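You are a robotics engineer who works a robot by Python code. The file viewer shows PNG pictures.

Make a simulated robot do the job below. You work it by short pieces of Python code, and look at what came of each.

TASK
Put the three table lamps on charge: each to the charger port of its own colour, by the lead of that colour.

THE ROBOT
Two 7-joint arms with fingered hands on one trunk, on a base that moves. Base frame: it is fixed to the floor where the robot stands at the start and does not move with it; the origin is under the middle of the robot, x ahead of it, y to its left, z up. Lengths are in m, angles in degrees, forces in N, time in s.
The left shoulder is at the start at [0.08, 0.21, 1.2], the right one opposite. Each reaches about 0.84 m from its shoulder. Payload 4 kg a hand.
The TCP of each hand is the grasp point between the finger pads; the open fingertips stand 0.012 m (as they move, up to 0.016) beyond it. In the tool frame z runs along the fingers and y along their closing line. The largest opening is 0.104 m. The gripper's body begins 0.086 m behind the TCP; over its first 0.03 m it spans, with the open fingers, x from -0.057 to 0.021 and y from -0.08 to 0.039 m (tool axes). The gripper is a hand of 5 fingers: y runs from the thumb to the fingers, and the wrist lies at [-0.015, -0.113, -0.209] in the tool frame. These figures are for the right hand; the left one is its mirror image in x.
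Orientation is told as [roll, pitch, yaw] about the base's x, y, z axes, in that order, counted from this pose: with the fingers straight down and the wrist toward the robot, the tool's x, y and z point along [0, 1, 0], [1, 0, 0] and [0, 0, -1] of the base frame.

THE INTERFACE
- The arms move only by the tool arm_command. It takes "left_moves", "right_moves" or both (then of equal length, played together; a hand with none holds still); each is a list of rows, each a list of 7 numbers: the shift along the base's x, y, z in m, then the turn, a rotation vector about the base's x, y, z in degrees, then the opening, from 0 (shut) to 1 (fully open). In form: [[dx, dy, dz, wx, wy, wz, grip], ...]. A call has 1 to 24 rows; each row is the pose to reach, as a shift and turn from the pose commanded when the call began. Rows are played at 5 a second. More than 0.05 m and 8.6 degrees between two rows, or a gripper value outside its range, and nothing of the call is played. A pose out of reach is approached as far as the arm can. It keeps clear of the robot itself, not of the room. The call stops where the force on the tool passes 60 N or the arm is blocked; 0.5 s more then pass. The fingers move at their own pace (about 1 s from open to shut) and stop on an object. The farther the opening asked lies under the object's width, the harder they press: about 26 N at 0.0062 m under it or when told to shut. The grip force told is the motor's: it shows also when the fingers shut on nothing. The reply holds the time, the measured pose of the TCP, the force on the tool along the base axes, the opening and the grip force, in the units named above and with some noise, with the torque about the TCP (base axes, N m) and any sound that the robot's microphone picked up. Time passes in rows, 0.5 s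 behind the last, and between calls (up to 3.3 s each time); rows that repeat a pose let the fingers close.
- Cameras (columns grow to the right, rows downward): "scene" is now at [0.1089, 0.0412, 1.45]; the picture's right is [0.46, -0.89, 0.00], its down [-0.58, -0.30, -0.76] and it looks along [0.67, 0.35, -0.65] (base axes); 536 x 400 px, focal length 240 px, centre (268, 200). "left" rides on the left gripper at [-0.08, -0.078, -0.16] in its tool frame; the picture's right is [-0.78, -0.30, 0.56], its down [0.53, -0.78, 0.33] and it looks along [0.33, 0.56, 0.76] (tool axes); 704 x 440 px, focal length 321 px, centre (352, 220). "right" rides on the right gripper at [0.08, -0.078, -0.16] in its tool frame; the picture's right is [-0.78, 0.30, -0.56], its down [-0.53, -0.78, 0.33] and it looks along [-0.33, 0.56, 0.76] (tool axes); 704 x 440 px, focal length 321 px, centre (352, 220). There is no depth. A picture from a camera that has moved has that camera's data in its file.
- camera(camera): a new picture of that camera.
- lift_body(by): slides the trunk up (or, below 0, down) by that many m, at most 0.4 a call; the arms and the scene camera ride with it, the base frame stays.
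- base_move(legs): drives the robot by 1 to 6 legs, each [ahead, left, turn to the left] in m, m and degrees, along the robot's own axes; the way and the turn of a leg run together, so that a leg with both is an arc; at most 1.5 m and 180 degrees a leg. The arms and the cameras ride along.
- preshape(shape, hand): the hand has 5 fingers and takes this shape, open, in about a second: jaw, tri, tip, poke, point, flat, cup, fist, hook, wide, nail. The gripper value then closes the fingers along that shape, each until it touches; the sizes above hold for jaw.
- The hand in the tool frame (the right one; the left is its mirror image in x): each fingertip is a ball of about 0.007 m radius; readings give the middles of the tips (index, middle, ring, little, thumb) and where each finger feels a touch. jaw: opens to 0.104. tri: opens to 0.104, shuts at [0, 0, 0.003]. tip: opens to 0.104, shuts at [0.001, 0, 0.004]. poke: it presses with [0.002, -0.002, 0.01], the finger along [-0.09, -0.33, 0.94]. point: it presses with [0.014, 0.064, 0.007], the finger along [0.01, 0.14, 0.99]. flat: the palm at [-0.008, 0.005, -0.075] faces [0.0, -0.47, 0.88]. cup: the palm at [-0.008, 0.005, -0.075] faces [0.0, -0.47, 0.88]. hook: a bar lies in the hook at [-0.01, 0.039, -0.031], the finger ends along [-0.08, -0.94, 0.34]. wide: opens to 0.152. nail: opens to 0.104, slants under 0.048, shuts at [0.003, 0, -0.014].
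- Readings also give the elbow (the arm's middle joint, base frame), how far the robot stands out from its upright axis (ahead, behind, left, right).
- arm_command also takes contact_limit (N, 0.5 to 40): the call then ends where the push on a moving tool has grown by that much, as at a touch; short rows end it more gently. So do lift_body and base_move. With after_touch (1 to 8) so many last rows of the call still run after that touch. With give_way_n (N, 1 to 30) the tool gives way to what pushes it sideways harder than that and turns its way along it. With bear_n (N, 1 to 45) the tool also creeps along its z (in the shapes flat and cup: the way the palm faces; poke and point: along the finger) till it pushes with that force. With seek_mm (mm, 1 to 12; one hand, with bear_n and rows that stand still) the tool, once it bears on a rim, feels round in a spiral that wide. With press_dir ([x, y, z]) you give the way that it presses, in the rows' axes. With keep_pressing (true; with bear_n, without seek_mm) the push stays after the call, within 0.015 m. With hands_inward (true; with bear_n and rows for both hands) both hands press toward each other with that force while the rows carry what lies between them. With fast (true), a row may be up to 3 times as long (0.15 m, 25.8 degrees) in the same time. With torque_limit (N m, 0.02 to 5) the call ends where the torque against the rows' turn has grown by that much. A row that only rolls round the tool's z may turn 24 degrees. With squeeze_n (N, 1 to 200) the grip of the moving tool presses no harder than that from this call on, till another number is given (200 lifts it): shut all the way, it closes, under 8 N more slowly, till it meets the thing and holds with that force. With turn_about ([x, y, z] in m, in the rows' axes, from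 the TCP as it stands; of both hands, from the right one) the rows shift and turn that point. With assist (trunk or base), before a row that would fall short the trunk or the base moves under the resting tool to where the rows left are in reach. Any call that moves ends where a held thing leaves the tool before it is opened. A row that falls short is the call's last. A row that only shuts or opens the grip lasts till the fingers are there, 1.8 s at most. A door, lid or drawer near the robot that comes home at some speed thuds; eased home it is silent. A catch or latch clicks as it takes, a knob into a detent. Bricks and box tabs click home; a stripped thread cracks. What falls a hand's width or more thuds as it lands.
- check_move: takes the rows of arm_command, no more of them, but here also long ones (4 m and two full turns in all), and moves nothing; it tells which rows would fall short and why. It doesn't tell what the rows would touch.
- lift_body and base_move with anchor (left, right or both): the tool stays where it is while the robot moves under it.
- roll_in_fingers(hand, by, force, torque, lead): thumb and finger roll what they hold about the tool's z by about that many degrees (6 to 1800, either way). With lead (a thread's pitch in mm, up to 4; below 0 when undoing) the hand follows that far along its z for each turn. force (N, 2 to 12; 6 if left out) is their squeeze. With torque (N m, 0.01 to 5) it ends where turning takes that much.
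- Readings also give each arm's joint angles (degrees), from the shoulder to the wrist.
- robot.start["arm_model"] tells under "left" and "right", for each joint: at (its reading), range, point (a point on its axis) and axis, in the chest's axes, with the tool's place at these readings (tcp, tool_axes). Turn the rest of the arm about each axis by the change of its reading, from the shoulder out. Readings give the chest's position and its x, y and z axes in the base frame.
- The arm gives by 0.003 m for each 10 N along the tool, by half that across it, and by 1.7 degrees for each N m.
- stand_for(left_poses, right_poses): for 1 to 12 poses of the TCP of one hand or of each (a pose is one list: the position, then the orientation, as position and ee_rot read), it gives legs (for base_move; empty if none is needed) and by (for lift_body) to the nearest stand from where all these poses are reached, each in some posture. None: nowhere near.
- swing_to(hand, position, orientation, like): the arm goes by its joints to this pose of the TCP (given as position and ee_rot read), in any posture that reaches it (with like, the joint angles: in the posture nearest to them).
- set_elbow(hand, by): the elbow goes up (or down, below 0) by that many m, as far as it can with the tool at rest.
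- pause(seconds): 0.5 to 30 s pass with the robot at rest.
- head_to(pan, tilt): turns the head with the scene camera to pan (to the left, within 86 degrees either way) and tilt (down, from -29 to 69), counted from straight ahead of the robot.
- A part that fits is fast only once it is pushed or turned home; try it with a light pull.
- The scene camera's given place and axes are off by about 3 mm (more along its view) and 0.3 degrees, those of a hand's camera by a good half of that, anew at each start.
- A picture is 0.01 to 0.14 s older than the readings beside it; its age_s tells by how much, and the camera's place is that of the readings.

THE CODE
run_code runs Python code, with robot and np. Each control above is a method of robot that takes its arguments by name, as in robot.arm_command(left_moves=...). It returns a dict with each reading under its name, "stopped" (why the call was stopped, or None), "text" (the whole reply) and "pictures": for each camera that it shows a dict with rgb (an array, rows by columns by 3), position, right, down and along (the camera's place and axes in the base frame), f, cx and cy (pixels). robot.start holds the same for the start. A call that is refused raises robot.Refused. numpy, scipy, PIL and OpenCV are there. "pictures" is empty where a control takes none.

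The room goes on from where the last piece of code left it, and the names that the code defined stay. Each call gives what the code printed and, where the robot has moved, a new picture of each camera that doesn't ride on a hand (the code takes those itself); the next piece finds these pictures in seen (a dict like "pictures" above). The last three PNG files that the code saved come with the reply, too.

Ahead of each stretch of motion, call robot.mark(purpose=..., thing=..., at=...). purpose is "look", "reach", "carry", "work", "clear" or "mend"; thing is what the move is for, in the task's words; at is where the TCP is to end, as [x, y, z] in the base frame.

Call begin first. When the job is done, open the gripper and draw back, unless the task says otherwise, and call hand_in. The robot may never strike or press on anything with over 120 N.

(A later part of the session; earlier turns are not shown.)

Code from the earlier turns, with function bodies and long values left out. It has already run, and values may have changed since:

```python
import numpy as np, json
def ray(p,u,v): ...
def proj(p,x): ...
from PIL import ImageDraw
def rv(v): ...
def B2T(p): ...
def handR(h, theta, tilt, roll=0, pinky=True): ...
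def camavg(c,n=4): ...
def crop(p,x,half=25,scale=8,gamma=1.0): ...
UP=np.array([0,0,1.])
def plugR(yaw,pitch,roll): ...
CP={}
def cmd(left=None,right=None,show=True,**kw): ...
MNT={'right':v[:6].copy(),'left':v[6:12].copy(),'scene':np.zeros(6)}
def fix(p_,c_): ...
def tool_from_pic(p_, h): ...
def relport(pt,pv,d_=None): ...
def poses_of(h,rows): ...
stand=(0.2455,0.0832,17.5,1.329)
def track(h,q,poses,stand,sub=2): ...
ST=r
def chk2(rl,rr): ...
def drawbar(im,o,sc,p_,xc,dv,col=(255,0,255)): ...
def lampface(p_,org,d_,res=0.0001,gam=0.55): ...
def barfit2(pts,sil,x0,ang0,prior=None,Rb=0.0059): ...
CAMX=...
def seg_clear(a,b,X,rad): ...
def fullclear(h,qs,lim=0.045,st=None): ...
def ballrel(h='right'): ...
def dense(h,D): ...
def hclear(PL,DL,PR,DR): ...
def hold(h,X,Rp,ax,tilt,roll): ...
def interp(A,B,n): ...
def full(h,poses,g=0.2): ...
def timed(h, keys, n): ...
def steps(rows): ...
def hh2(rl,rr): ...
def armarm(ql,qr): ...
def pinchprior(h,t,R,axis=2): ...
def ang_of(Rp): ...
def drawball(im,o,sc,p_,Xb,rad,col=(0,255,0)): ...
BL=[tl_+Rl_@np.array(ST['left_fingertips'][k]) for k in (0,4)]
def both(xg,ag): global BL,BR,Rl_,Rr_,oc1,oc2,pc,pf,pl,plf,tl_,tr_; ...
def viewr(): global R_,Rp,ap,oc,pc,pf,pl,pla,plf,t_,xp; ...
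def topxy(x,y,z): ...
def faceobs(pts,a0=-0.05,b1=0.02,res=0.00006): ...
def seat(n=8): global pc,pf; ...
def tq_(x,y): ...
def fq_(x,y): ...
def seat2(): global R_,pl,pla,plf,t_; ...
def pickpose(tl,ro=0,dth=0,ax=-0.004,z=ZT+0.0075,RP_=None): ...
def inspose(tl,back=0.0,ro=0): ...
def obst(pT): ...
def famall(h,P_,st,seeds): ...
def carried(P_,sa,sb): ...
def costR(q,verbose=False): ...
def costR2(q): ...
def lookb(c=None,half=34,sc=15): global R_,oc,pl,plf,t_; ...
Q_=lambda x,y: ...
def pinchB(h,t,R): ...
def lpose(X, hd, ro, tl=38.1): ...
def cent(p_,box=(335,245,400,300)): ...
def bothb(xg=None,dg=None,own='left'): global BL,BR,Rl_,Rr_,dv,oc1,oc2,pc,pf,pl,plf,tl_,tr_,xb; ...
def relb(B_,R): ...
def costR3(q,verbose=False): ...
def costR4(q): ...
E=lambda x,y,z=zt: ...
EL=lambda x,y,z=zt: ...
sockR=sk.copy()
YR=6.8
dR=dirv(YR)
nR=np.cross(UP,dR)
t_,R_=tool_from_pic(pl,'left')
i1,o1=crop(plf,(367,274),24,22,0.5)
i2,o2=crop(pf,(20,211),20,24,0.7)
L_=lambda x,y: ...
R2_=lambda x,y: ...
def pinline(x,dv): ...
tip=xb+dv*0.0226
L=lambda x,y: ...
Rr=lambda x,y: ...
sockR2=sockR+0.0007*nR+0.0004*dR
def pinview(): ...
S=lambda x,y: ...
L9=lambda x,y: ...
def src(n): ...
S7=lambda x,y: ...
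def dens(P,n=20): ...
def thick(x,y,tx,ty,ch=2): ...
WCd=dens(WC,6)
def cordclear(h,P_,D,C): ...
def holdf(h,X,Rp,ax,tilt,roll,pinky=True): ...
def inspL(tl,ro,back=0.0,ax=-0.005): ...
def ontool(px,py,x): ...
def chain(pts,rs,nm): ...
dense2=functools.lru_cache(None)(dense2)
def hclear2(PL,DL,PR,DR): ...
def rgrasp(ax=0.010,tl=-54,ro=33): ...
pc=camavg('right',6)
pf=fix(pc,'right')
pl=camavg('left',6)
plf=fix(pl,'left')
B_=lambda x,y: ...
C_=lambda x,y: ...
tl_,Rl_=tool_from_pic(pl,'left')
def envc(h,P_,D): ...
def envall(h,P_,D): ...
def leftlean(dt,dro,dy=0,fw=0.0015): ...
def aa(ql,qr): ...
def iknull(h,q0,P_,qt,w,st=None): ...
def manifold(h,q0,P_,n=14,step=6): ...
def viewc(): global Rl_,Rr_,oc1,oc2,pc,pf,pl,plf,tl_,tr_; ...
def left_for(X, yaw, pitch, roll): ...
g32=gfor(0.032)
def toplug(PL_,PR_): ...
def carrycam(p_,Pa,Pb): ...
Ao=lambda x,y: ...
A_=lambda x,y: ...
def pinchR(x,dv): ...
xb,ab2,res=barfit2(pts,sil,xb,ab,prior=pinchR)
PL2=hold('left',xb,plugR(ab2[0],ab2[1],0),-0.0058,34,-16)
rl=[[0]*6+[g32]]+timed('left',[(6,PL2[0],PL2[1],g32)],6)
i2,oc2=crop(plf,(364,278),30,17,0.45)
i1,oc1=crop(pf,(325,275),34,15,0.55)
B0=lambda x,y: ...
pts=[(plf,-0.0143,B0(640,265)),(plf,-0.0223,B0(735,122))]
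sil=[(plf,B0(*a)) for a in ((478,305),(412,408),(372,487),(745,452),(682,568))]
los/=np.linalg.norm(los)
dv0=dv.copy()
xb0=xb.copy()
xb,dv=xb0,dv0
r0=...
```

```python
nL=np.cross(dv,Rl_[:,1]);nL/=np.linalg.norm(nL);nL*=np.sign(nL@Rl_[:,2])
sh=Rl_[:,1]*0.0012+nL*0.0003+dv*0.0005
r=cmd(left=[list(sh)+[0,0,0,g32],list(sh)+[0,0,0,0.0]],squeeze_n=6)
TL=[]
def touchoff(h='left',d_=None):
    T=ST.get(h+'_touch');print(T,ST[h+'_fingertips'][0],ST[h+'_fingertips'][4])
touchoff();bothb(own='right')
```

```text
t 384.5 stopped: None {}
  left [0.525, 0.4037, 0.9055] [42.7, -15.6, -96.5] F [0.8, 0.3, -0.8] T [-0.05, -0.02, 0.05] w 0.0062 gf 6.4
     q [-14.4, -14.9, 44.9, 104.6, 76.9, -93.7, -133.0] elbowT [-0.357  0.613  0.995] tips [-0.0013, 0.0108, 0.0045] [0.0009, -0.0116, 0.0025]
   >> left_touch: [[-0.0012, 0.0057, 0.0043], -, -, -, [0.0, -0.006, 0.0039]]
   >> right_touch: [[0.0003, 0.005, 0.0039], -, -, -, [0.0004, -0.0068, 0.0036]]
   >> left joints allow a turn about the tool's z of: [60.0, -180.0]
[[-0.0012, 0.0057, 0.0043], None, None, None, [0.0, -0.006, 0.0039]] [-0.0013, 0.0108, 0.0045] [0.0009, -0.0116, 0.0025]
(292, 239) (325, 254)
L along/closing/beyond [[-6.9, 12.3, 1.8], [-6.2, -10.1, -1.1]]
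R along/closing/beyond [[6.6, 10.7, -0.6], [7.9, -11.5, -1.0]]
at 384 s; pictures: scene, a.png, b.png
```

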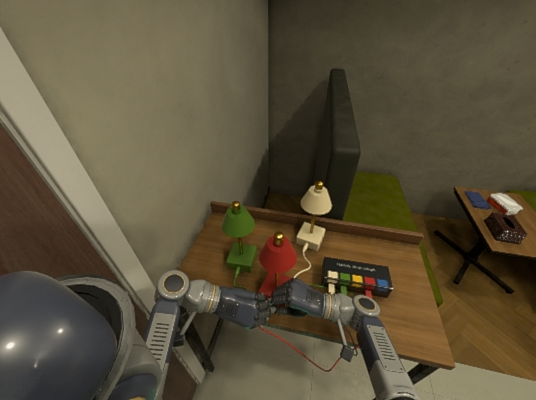

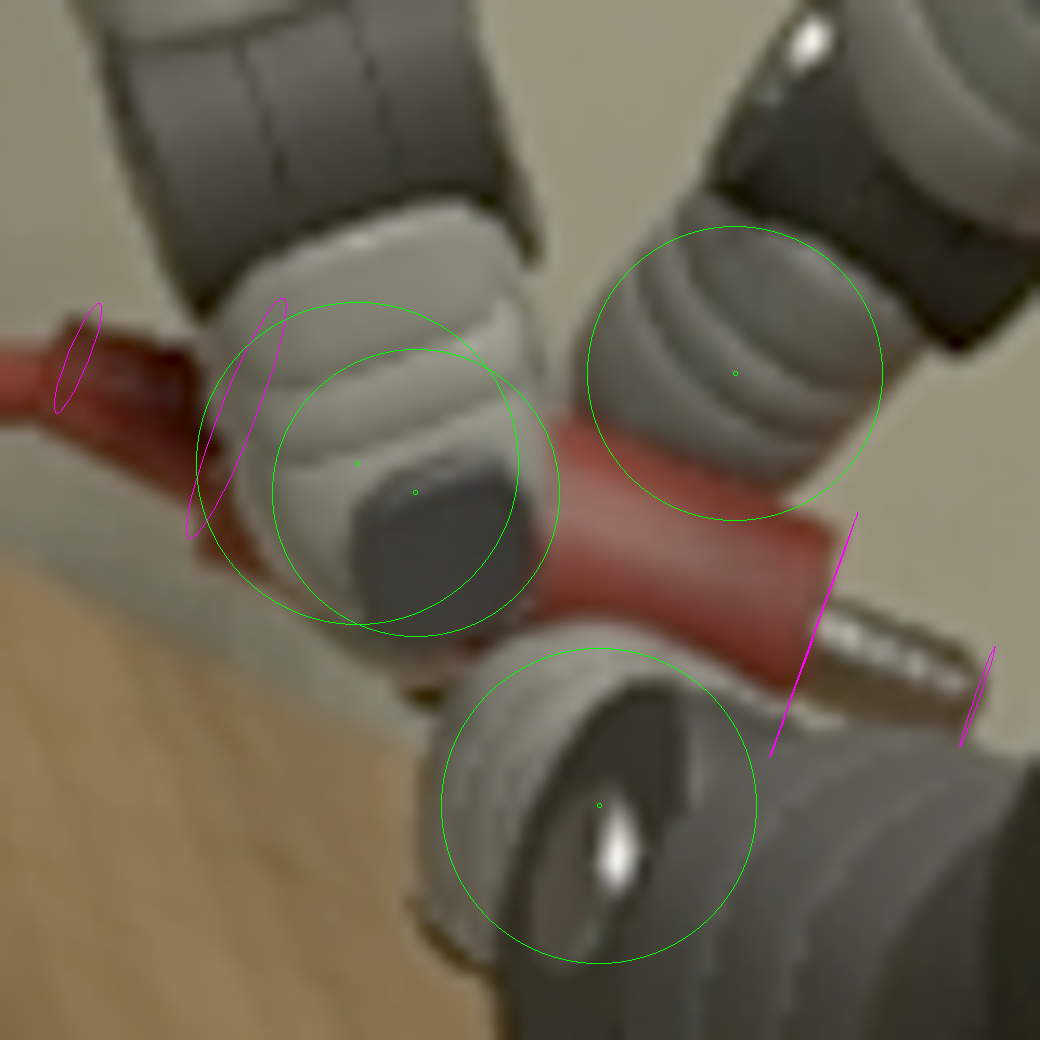

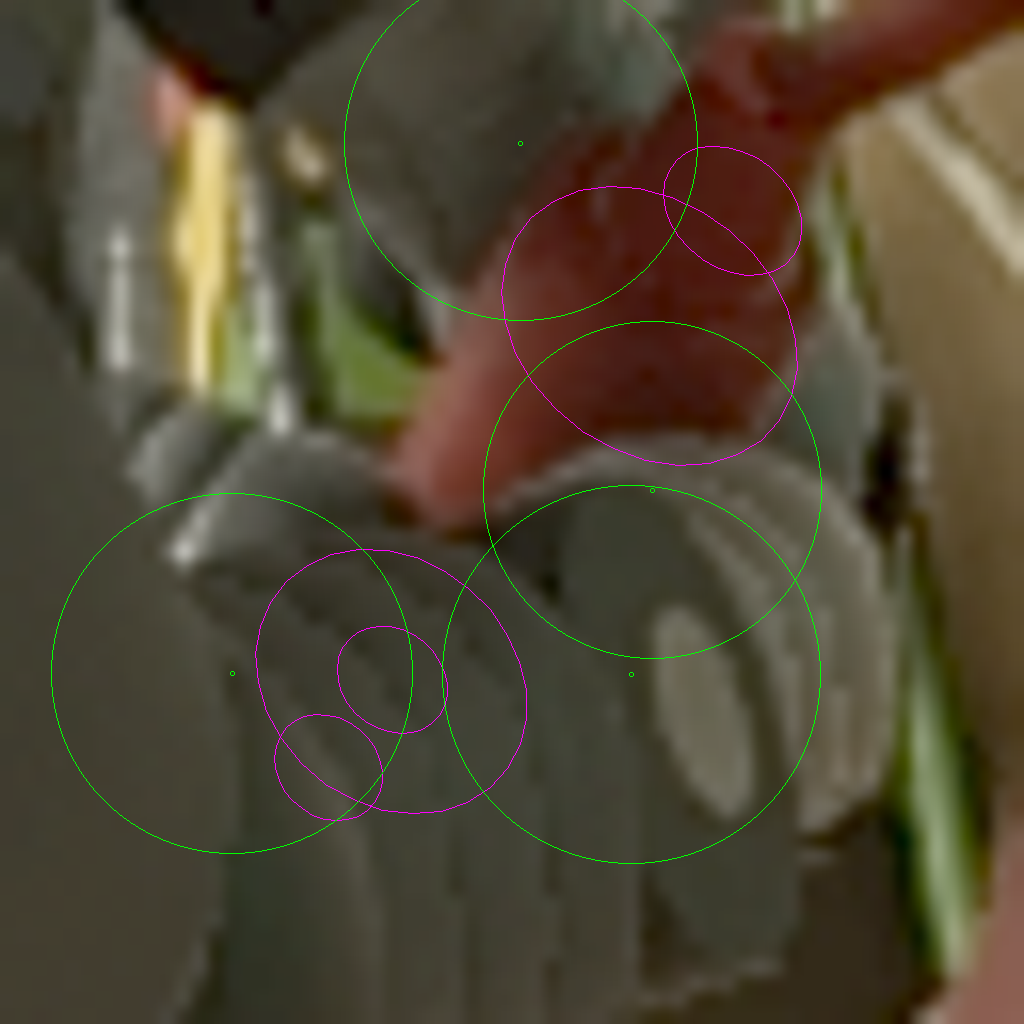

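```python
i2,oc2=crop(plf,(364,276),26,20,0.42);i2.save('b.png');print(oc2)
i1,oc1=crop(pf,(325,275),34,15,0.55);i1.save('a.png');print(oc1)
```

```text
(338, 250)
(291, 241)
at 384 s; pictures: b.png, a.png
```

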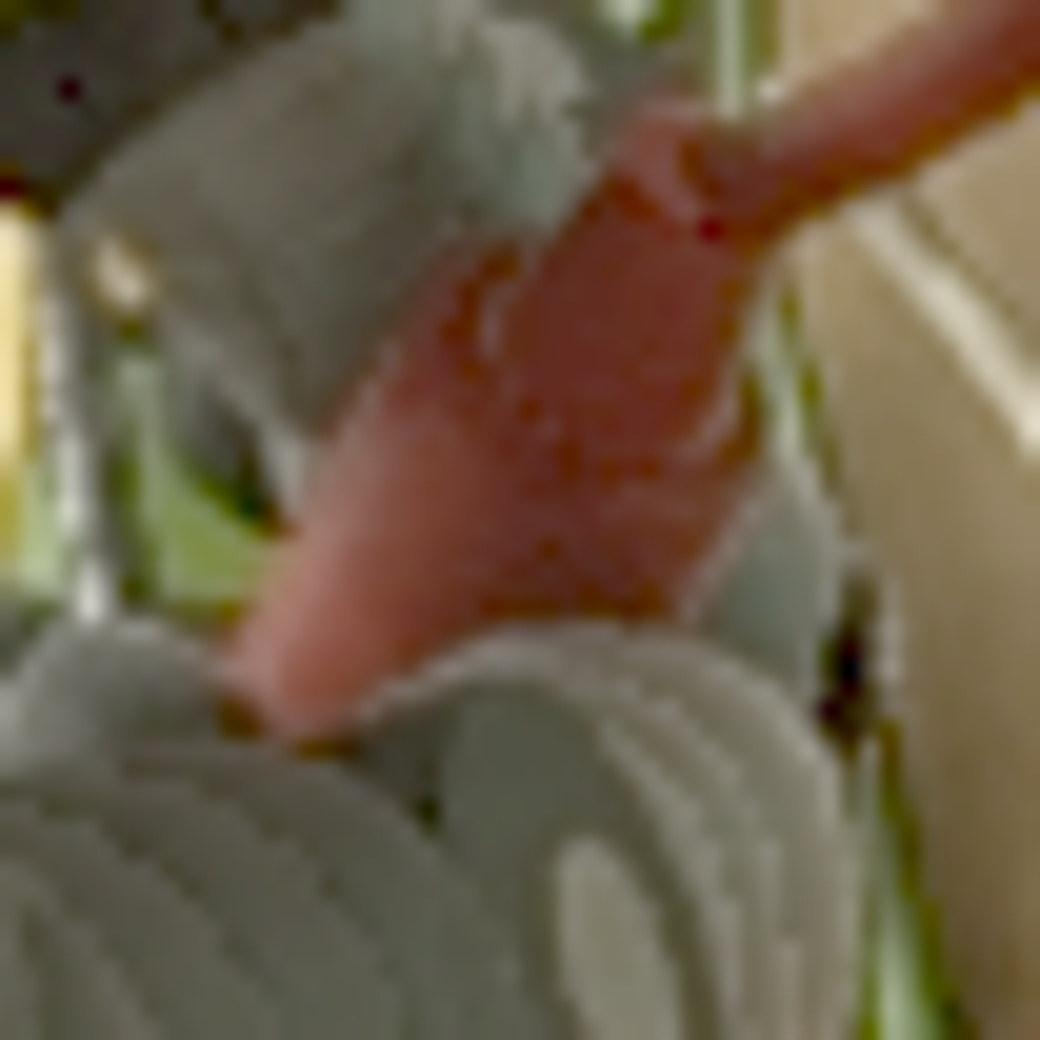

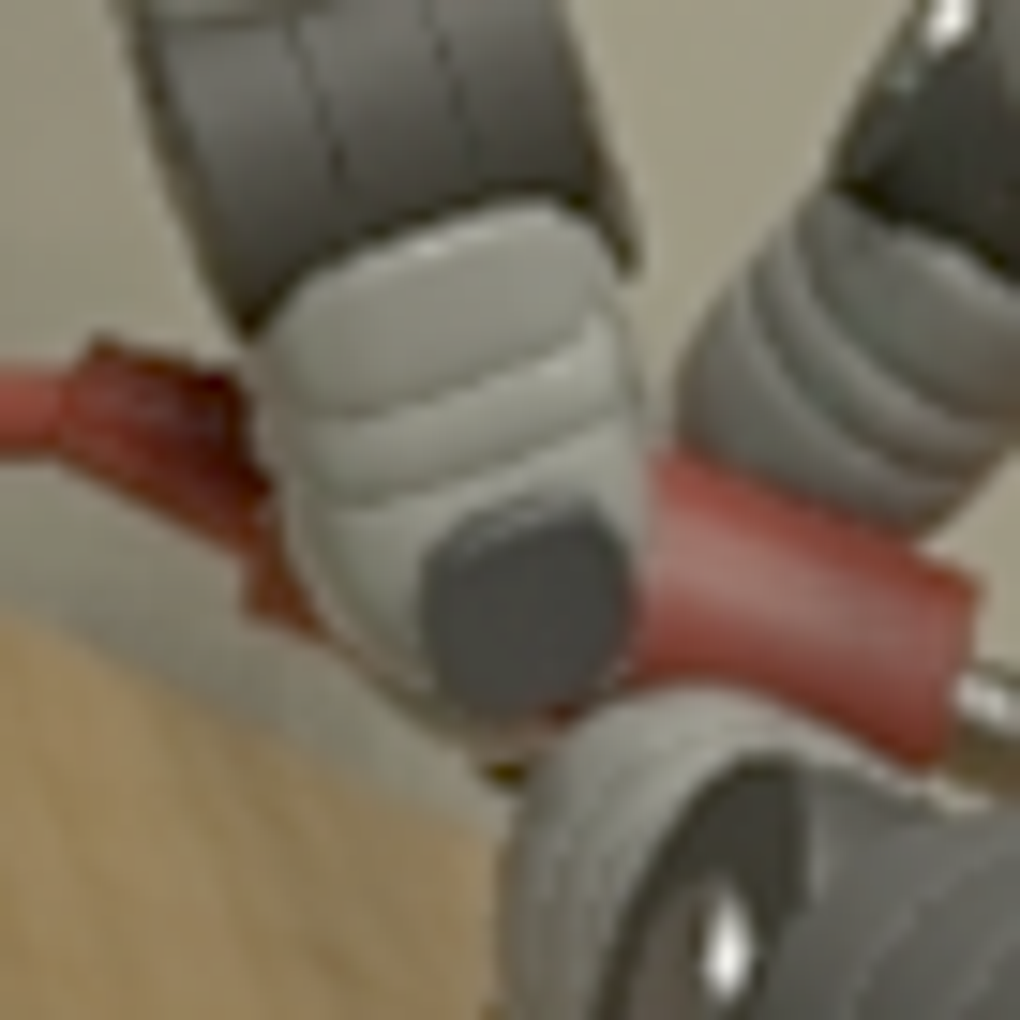

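```python
B1=lambda x,y:(338+x/20,250+y/20)
pts=[(plf,-0.0143,B1(595,352)),(plf,-0.0223,B1(692,172))];sil=[(plf,B1(*a)) for a in ((420,282),(330,435),(235,630),(762,490),(690,610))]
xb0,dv0=xb.copy(),dv.copy()
BLn=[tl_+Rl_@np.array(b) for b in ((-0.0008,0.0108,0.0042),(0.0003,-0.0116,0.0028))]
for cy in (-0.0003,0.0003,0.0009):
    m=(BLn[0]+BLn[1])/2
    x_,a_,res=barfit2(pts,sil,xb0,ab2,prior=lambda x,d:np.r_[((x[:3]-d*0.006-m)@Rl_[:,1]-cy)*5000,(x[3:]-ab2)*0.3]);xb,dv=x_,plugR(a_[0],a_[1],0)[:,0]
    print(cy,a_.round(1),res,relb(BLn,Rl_),((x_-xb0)*1e3).round(1))
    if cy==0.0003: xLf,dLf=xb.copy(),dv.copy()
xb,dv=xb0,dv0
i2,oc2=crop(plf,(364,276),26,20,0.42);drawbar(i2,oc2,20,plf,xLf,dLf)
for b_ in BLn: drawball(i2,oc2,20,plf,b_,0.007)
i2.save('b.png')
```

```text
-0.0003 [-1.6  5.7] [ 0.6 -0.3  0.3  0.7 -0.4  0.  -0.3  0.2  0.2 -0.   0.8 -0.9] [[-1.6, 11.8, 0.9], [-0.3, -10.6, -0.9]] [-5.6 -0.2 -1.1]
0.0003 [-1.6  5.8] [ 0.6 -0.3  0.3  0.7 -0.3  0.1 -0.2  0.2  0.3 -0.   0.8 -0.9] [[-2.7, 11.1, 0.3], [-1.3, -11.3, -1.5]] [-4.5 -1.  -1.4]
0.0009 [-1.6  5.9] [ 0.6 -0.3  0.2  0.7 -0.3  0.1 -0.2  0.3  0.4 -0.   0.8 -0.9] [[-3.7, 10.4, -0.4], [-2.4, -11.9, -2.1]] [-3.5 -1.8 -1.7]
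at 384 s; pictures: b.png
```

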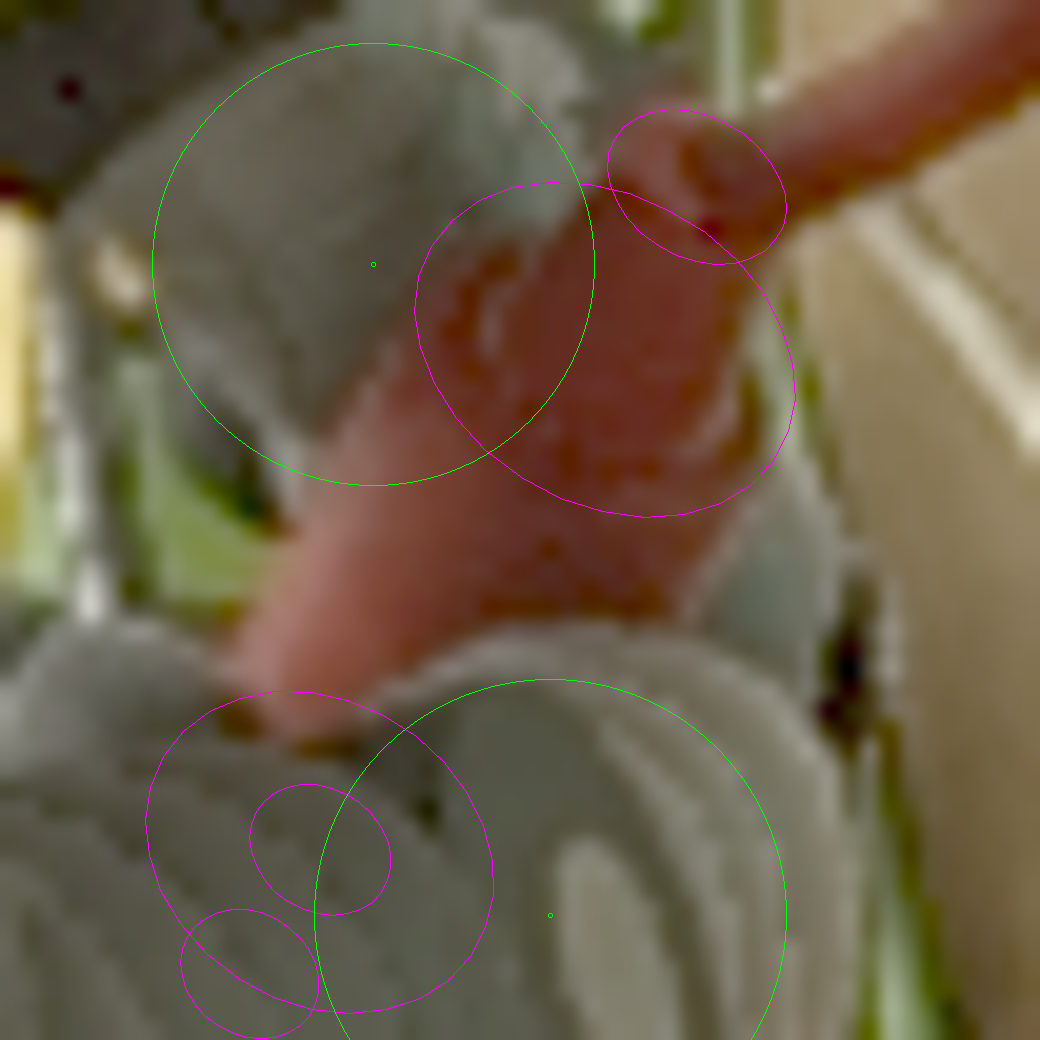

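```python
qL=np.array(ST['left_joint angles']);qR=np.array(ST['right_joint angles'])
inB=(Rl_.T@((xb+xLf)/2+dv*0.0012-tl_),Rl_.T@((dv+dLf)/np.linalg.norm(dv+dLf)));print(inB)
def left_at(tipX,roll=-10,yaw=YR,pitch=0):
    Rp=plugR(yaw,pitch,0);Rh=Rp@handR('left',0,34,roll);d0=Rh@inB[1];w=np.cross(d0,Rp[:,0]);Rh=rv(np.degrees(np.arcsin(np.linalg.norm(w)))*w/np.linalg.norm(w))@Rh
    return (tipX-Rp[:,0]*0.0226-Rh@inB[0],Rh)
PLi=left_at(sockR2-dR*0.010,-8);PLe=left_at(sockR2+dR*0.018,-8)
trI=track('left',qL,interp(CP['left'],PLi,6)+[PLe],stand);print(trI[-2:],fullclear('left',[t[0] for t in trI],0.05),envall('left',PLi,0.023),envall('left',left_at(sockR2+dR*0.0083,-8),0.023))
print('cam now',B2T(pf['position']),relport(pf['position'],sockR,dR))
def obsinfo(P_):
    c=P_[0]+P_[1]@CAMX['right'][0];A=CAMX['right'][1]@P_[1].T;w=A@(sockR2-c);px=(round(352+321*w[0]/w[2]),round(220+321*w[1]/w[2]));v=relport(c,sockR2,dR)
    hr=dense2('right',0.032)[0];XR=P_[0]+hr[:,:3]@P_[1].T;keep=np.linalg.norm(XR-c,axis=1)>0.06;hl=dense2('left',0.023)[0];P3=left_at(sockR2-dR*0.002,-8);XL=P3[0]+hl[:,:3]@P3[1].T
    vis=min(seg_clear(c,t,XR[keep],hr[keep,3]) for t in (sockR2,sockR2-dR*0.015));visL=seg_clear(c,sockR2-dR*0.011,XL,hl[:,3])
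    tr=track('right',qR,interp(CP['right'],P_,5),stand)[-1];fc=fullclear('right',[tr[0]],0.04)
    return dict(px=px,az=round(np.degrees(np.arctan2(-v[0],-v[1]))),el=round(np.degrees(np.arctan2(v[2],np.hypot(*v[:2])))),d=round(np.linalg.norm(v)),vis=round(vis*1e3),visL=round(visL*1e3),hh=min(hclear2(P,0.023,P_,0.032)[0] for P in (PLi,PLe,CP['left'])),w=round(cordclear('right',P_,0.032,WCd)*1e3),q=tr[0].tolist(),e=tr[2],fc={k:v_[0] for k,v_ in fc.items()})
Pc=CP['right']
for a,b,c_,yw in ((0,0.04,0,0),(0.01,0.05,0,0),(0.015,0.05,0,-10),(0.02,0.06,0.005,-15),(0.01,0.06,0,-20),(0,0.06,0,-25)):
    P_=(Pc[0]+dR*a-nR*b+UP*c_,rv(UP*yw)@Pc[1]);print(a,b,c_,yw,obsinfo(P_))
```

```text
(array([ 0.00422867, -0.00096856,  0.00667257]), array([ 0.82234641, -0.02633784,  0.56837726]))
[(array([ -16.,  -16.,   38.,  101.,   64.,  -77., -126.]), array([-0.362,  0.62 ,  0.996]), 0.0), (array([ -17.,   -9.,   40.,   97.,   61.,  -80., -125.]), array([-0.333,  0.604,  0.987]), 0.0002)] {'handle': (0.038, 32, 0), 'red shade': (0.039, 18, 6), 'red base': (0.003, 0, 6), 'table': (0.01, 5, 5), 'red stem': (0.037, 13, 6)} {'red base': (29.9, 'itip'), 'table': (14.5, 'ttip')} {'red base': (11.6, 'itip'), 'table': (14.5, 'ttip')}
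cam now [-0.0664  0.3051  0.9326] [ -81.62 -200.41   87.8 ]
0 0.04 0 0 {'px': (353, 364), 'az': 19, 'el': 19, 'd': 270, 'vis': -4, 'visL': 8, 'hh': 5.3, 'w': 48, 'q': [-19.0, 25.0, -1.0, 45.0, 96.0, -89.0, -105.0], 'e': 0.0001, 'fc': {}}
0.01 0.05 0 0 {'px': (340, 353), 'az': 16, 'el': 18, 'd': 276, 'vis': 0, 'visL': 9, 'hh': 14.6, 'w': 48, 'q': [-17.0, 27.0, -1.0, 43.0, 95.0, -91.0, -106.0], 'e': 0.0001, 'fc': {}}
0.015 0.05 0 -10 {'px': (322, 341), 'az': 22, 'el': 18, 'd': 277, 'vis': 5, 'visL': 7, 'hh': 16.1, 'w': 52, 'q': [-19.0, 19.0, 2.0, 54.0, 97.0, -82.0, -104.0], 'e': 0.0002, 'fc': {}}
0.02 0.06 0.005 -15 {'px': (305, 335), 'az': 24, 'el': 19, 'd': 285, 'vis': 12, 'visL': 7, 'hh': 28.4, 'w': 51, 'q': [-18.0, 15.0, 3.0, 60.0, 98.0, -78.0, -103.0], 'e': 0.0, 'fc': {}}
0.01 0.06 0 -20 {'px': (311, 329), 'az': 30, 'el': 18, 'd': 288, 'vis': 8, 'visL': 5, 'hh': 25.1, 'w': 60, 'q': [-21.0, 9.0, 4.0, 65.0, 100.0, -72.0, -104.0], 'e': 0.0, 'fc': {}}
0 0.06 0 -25 {'px': (313, 328), 'az': 35, 'el': 17, 'd': 293, 'vis': 7, 'visL': 3, 'hh': 23.8, 'w': 70, 'q': [-23.0, 3.0, 4.0, 71.0, 103.0, -65.0, -105.0], 'e': 0.0, 'fc': {}}
at 384 s; pictures: none, as the robot has not moved
```

```python
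PO=(Pc[0]+dR*0.022-nR*0.056+UP*0.003,rv(UP*-15)@Pc[1]);print(obsinfo(PO))
CP['left']=(tl_.copy(),CP['left'][1]);PLc=CP['left'];N=14
rr=timed('right',[(1,Pc[0],Pc[1],g32),(4,Pc[0]-Pc[1][:,2]*0.024,Pc[1],g32),(10,PO[0],PO[1],g32),(N,PO[0],PO[1],g32)],N)
for w in rr: w[6]=g32
mL=interp(PLc,PLi,10)
rl=timed('left',[(4,PLc[0],PLc[1],0.0),(10,mL[6][0]-dR*0.004,mL[6][1],0.0),(N,PLi[0],PLi[1],0.0)],N)
pL,pR=poses_of('left',rl),poses_of('right',rr)
print(steps(rl),steps(rr),[hclear2(a,0.023,b,0.032)[0] for a,b in zip(pL,pR)])
inW=inB;hs,nm=dense2('right',0.032);print('to plug',[toplug(a,b) for a,b in zip(pL,pR)])
trL=track('left',qL,pL,stand);trR=track('right',qR,pR,stand);print(fullclear('left',[t[0] for t in trL],0.05),fullclear('right',[t[0] for t in trR],0.05),min(envc('right',P_,0.032) for P_ in pR))
print('tip path',[relport(P_[0]+P_[1]@(inB[0]+inB[1]*0.0226),sockR2,dR).round().tolist() for P_ in pL[3::2]])
c_=chk2(rl,rr);print(c_)
```

```text
{'px': (305, 334), 'az': 24, 'el': 19, 'd': 280, 'vis': 11, 'visL': 7, 'hh': 25.1, 'w': 48, 'q': [-19.0, 16.0, 3.0, 58.0, 98.0, -77.0, -103.0], 'e': 0.0, 'fc': {}}
(np.float64(0.009), np.float64(2.4)) (np.float64(0.01), np.float64(3.6)) [4.3, 5.2, 7.2, 12.6, 17.4, 22.1, 26.2, 30.2, 33.4, 34.4, 33.8, 33.9, 33.2, 33.0]
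to plug [7.1, 6.9, 11.1, 17.9, 23.8, 32.1, 42.9, 54.2, 63.3, 68.8, 72.7, 76.6, 79.7, 81.0]
{'handle': (0.03, 32, 0), 'red shade': (0.047, 13, 5), 'red base': (0.032, 0, 13), 'table': (0.01, 5, 13)} {'red shade': (0.02, 16, 1), 'red stem': (0.034, 13, 1), 'red base': (0.037, 6, 1), 'table': (0.043, 32, 0)} (20.3, 'red shade', 'MCP')
tip path [[-33.0, -13.0, 62.0], [-31.0, -11.0, 53.0], [-26.0, -7.0, 35.0], [-21.0, -4.0, 18.0], [-14.0, -1.0, 6.0], [-10.0, -0.0, 0.0]]
every row is in reach
left
at 384 s; pictures: scene
```

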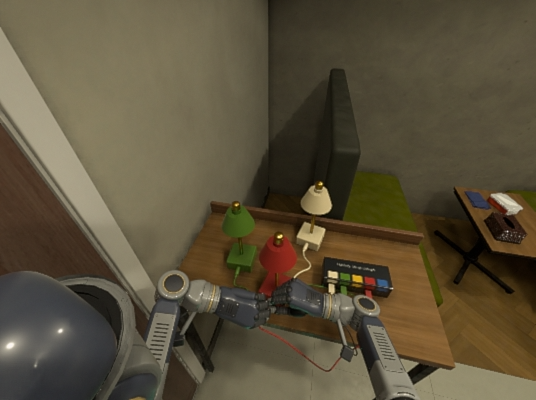

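```python
robot.mark(purpose='carry',thing='red lead, round plug (to the red lamp)',at=list(map(float,PLi[0])))
r=cmd(left=rl,right=rr)
def viewd():
    global pl,plf,pc,pf,t_,R_,xb,dv,o1,o2,tip
    pl=camavg('left',6);plf=fix(pl,'left');pc=camavg('right',10);pf=fix(pc,'right');t_,R_=tool_from_pic(pl,'left');xb,dv=t_+R_@inB[0],R_@inB[1];tip=xb+dv*0.0226
    print('pred',relport(tip,sockR2,dR),np.degrees(np.arctan2(dv[1],dv[0])).round(1),np.degrees(np.arcsin(dv[2])).round(1))
    i1,o1=crop(plf,(360,286),36,15,0.45);i2,o2=crop(pf,sockR2-dR*0.02,36,15,0.5);print(o1,o2);i1.save('a.png');i2.save('b.png')
    lampface(plf,sockR,dR).save('c.png')
viewd()
```

```text
t 388.4 stopped: None {}
  left [0.5449, 0.4141, 0.8481] [34.7, -7.8, -84.5] F [0.6, -0.1, 0.0] T [-0.01, -0.03, -0.02] w 0.0055 gf 6.2
     q [-15.6, -16.1, 37.1, 102.2, 64.1, -77.1, -125.3] elbowT [-0.363  0.619  0.995] tips [-0.0013, 0.0108, 0.0045] [0.0009, -0.0116, 0.0025]
  right [0.5686, 0.347, 0.9102] [8.3, -57.5, 88.1] F [-0.4, -0.2, -1.0] T [0.01, 0.0, -0.03] w 0.0174 gf 0.1
     q [-18.7, 14.9, 3.3, 59.9, 97.7, -77.5, -102.4] elbowT [-0.317  0.182  0.987] tips [0.0016, 0.0159, 0.0037] [0.0005, -0.0173, 0.003]
   >> left_touch: [[-0.0004, 0.0063, 0.004], -, -, -, [0.0007, -0.0057, 0.0032]]
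   >> left joints allow a turn about the tool's z of: [80.0, -90.0]
   >> right joints allow a turn about the tool's z of: [60.0, -90.0]
pred [-9.26  0.04  0.13] 6.9 -0.1
(324, 250) (247, 293)
at 388 s; pictures: scene, a.png, b.png, c.png
```

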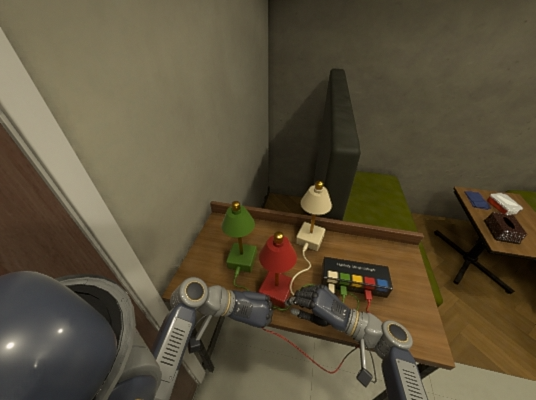

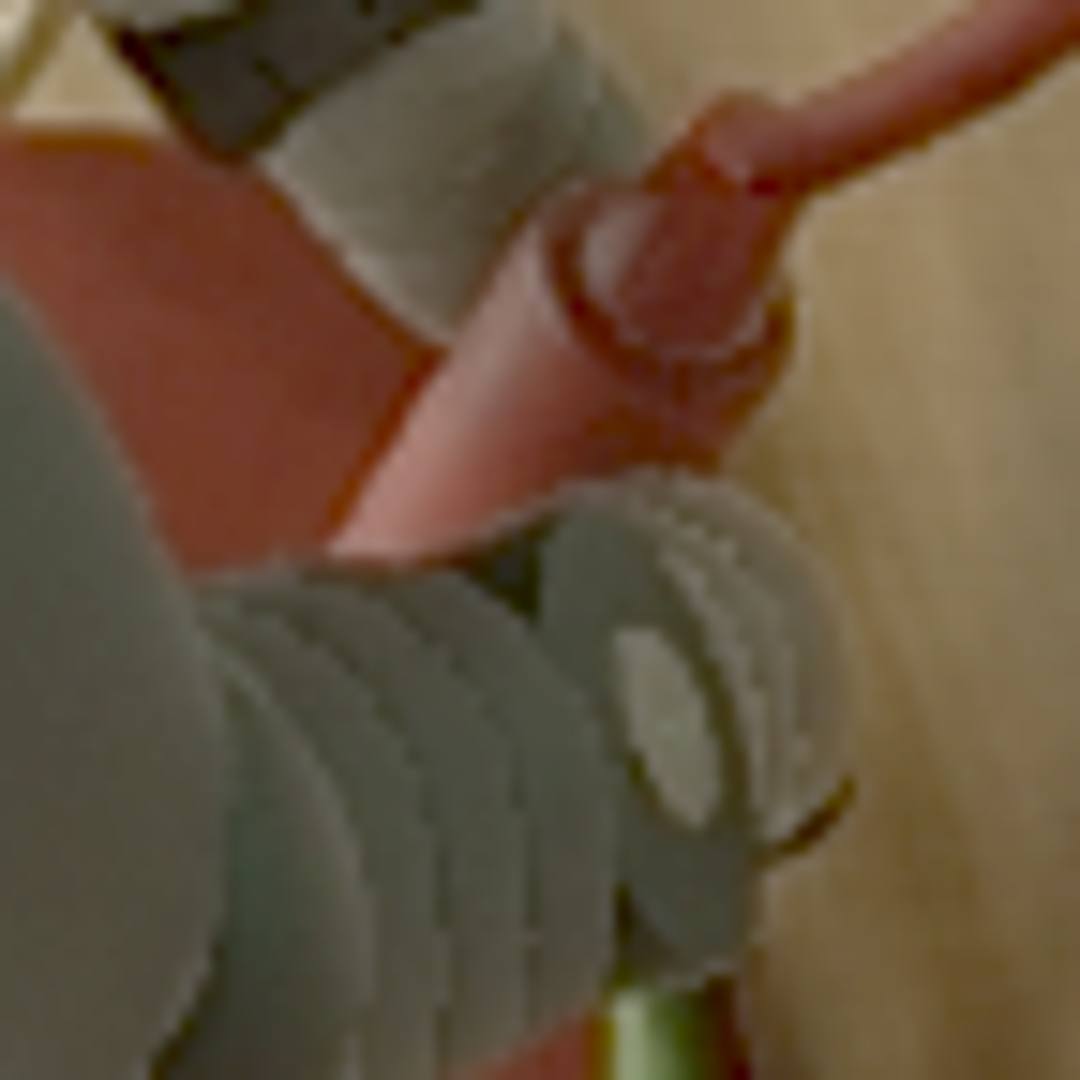

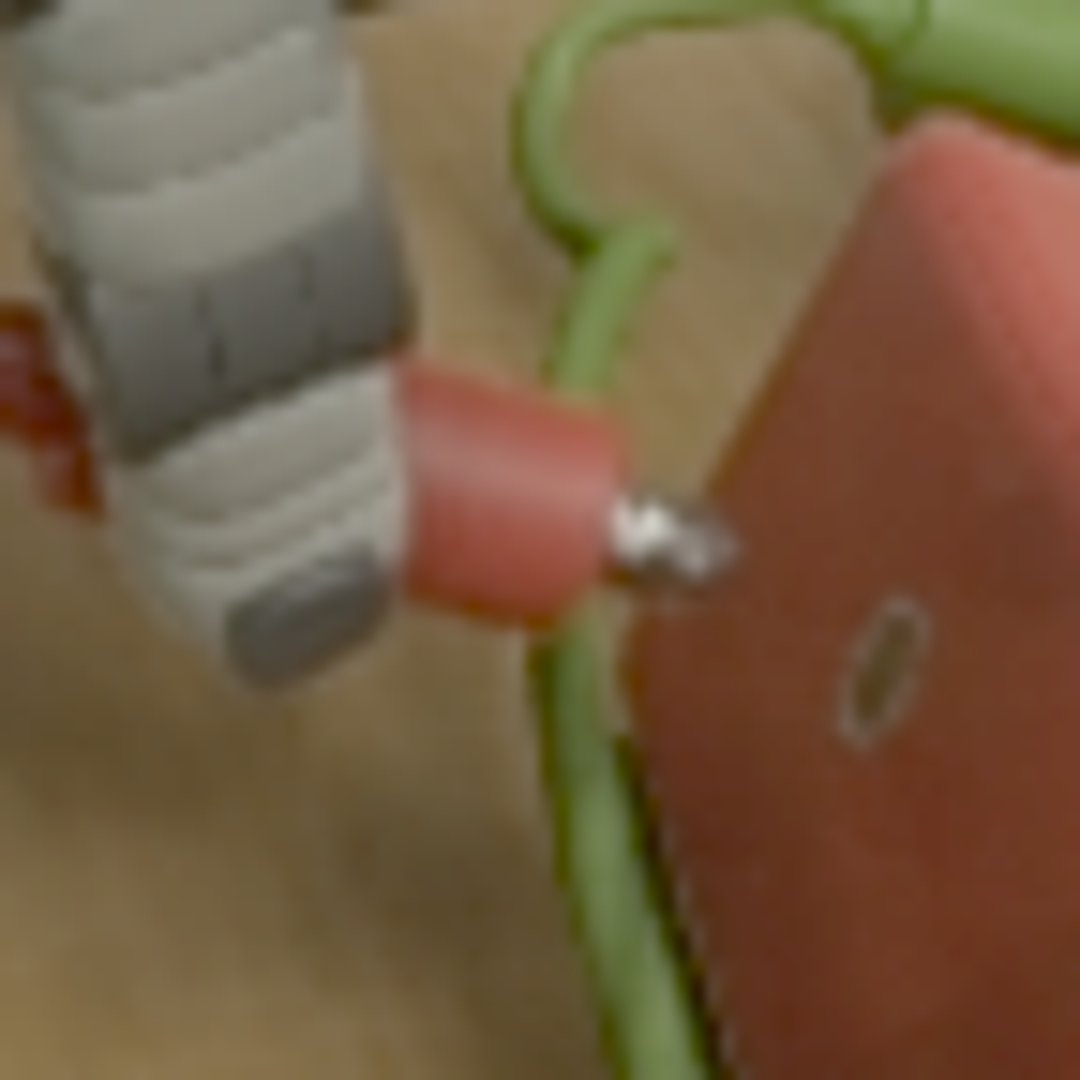

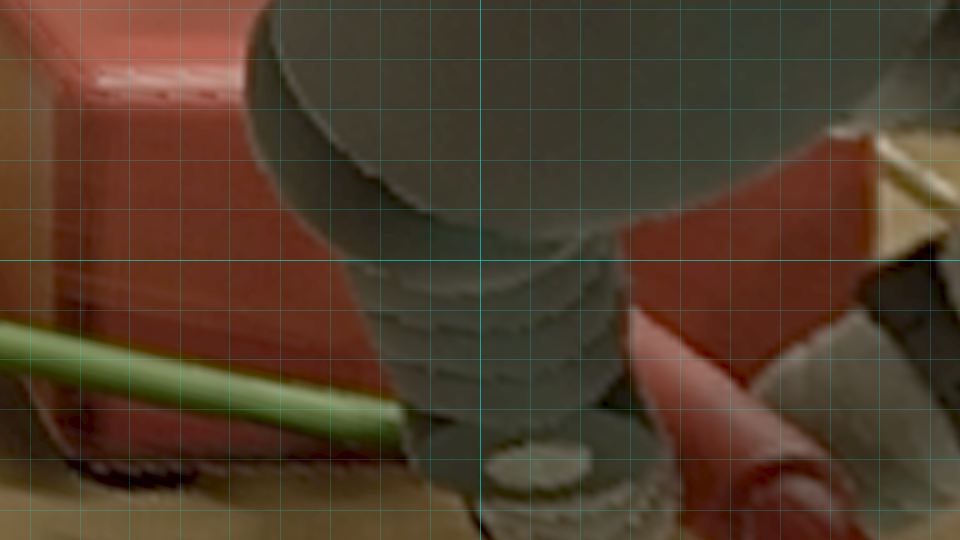

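```python
L=lambda x,y:(o1[0]+x/15,o1[1]+y/15);Rr=lambda x,y:(o2[0]+x/15,o2[1]+y/15)
print('sock pred',(proj(pf,sockR2)-np.array(o2))*15)
def onface(p_,uv):
    o_,d=ray(p_,*uv);return o_+d*((sockR2-o_)@dR)/(d@dR)
o_,d=ray(pf,*Rr(885,674));print('socket on face',relport(onface(pf,Rr(885,674)),sockR2,dR),'at nominal lateral',relport(o_+d*((sockR2-o_)@nR)/(d@nR),sockR2,dR))
pts=[(plf,-0.0143,L(668,278)),(plf,-0.0223,L(758,143)),(pf,0.0226,Rr(728,558)),(pf,0.0143,Rr(577,522))]
sil=[(plf,L(*a)) for a in((525,225),(430,375),(335,540),(780,355),(725,455))]+[(pf,Rr(*a)) for a in((420,362),(600,410),(420,597),(530,627),(60,507))]
xf,ang,res=barfit2(pts,sil,xb,[6.8,3])
df=plugR(ang[0],ang[1],0)[:,0];tipf=xf+df*0.0226
print(ang,res,relport(tipf,sockR2,dR),(xf-xb)*1e3)
i1,_=crop(plf,(360,286),36,15,0.45);i2,_=crop(pf,sockR2-dR*0.02,36,15,0.5);drawbar(i1,o1,15,plf,xf,df);drawbar(i2,o2,15,pf,xf,df);dr=ImageDraw.Draw(i2)
for rad in (0.0026,0.004): dr.line([tuple((proj(pf,sockR2+rad*(np.cos(a)*nR+np.sin(a)*UP))-np.array(o2))*15) for a in np.linspace(0,6.283,30)],fill=(0,255,255))
dr.line([tuple((proj(pf,xf+df*s)-np.array(o2))*15) for s in (0.0226,0.04)],fill=(255,255,0))
i1.save('a.png');i2.save('b.png');xb,dv=xf,df;ballrel('left')
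```

```text
sock pred [873.65738667 657.72879536]
socket on face [ 0.   -2.29  0.26] at nominal lateral [ 1.04 -0.   -0.61]
[12.22347722  4.56912184] [-0.1 -0.2 -0.6  0.3 -0.7 -0.2  0.1 -0.1 -0.1 -0.  -0.4 -0.7  0.  -0.3 -0.4 -0.5 -0.3 -0.8] [-10.29   1.49   1.6 ] [-0.77484142 -0.73195767 -0.39532715]
  ball along/left/up -6.2 -10.5 1.1
  ball along/left/up -2.8 11.8 0.7
at 388 s; pictures: a.png, b.png
```

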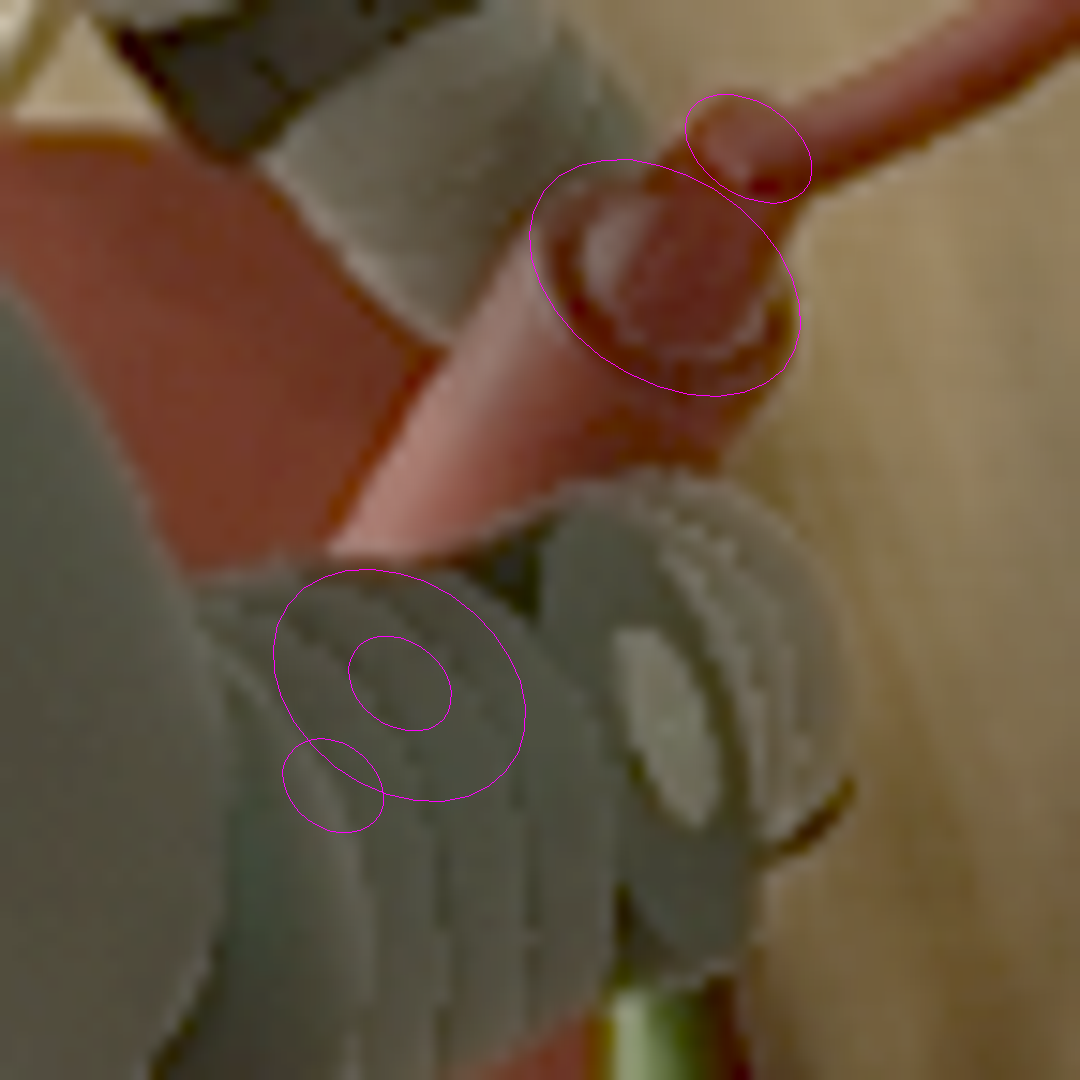

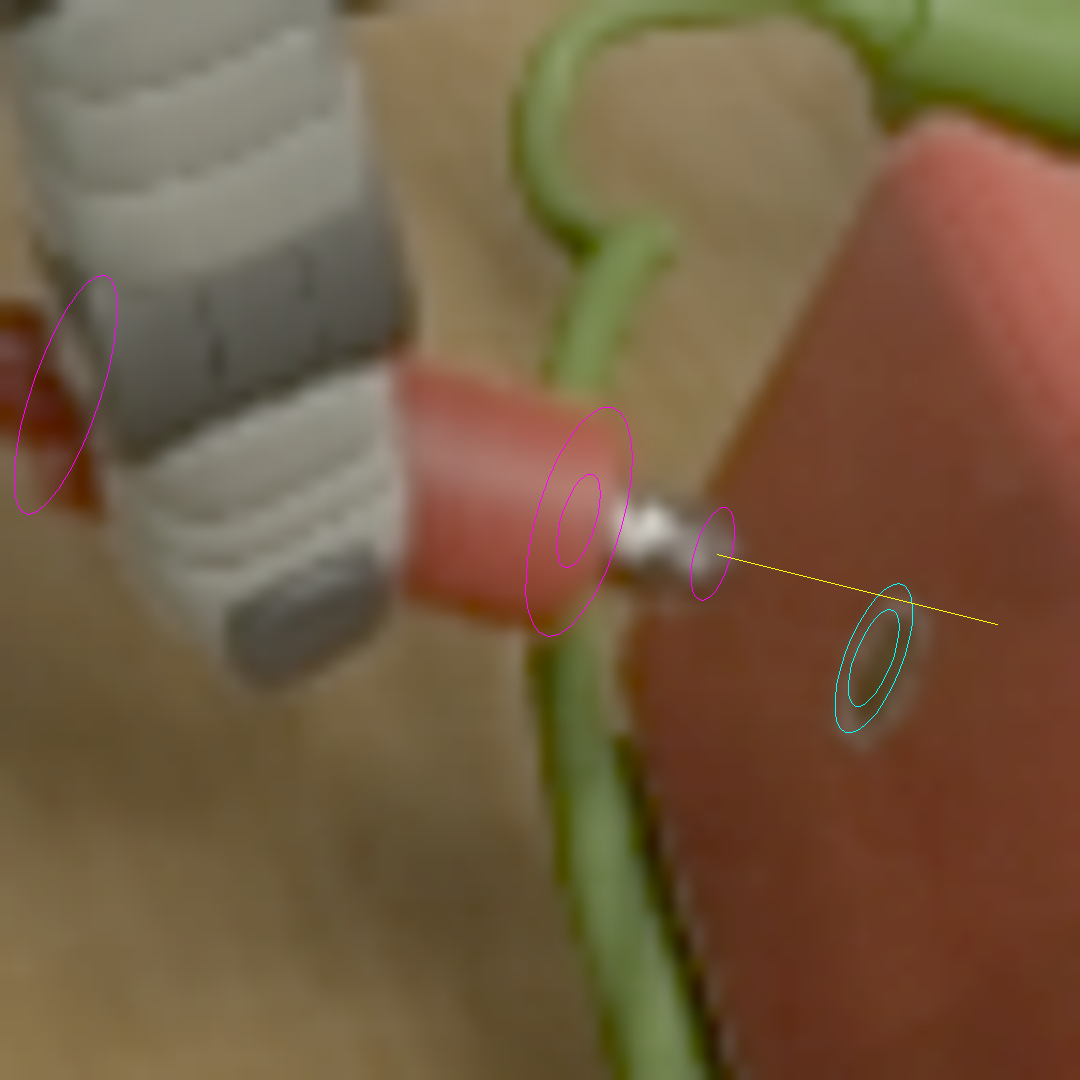

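```python
Sface=onface(pf,Rr(885,674))
lampface(pf,Sface,dR).save('a.png');lampface(plf,sockR2,dR).save('b.png')
ps_=camavg('scene',12);psf=fix(ps_,'scene');i3,oc3=crop(psf,sockR2,20,24,0.6);i3.save('c.png');print(oc3,(proj(psf,sockR2)-np.array(oc3))*24,(proj(psf,tipf)-np.array(oc3))*24)
```

```text
(250, 279) [470.31946601 491.35071752] [425.07721782 554.58322341]
at 388 s; pictures: a.png, b.png, c.png
```

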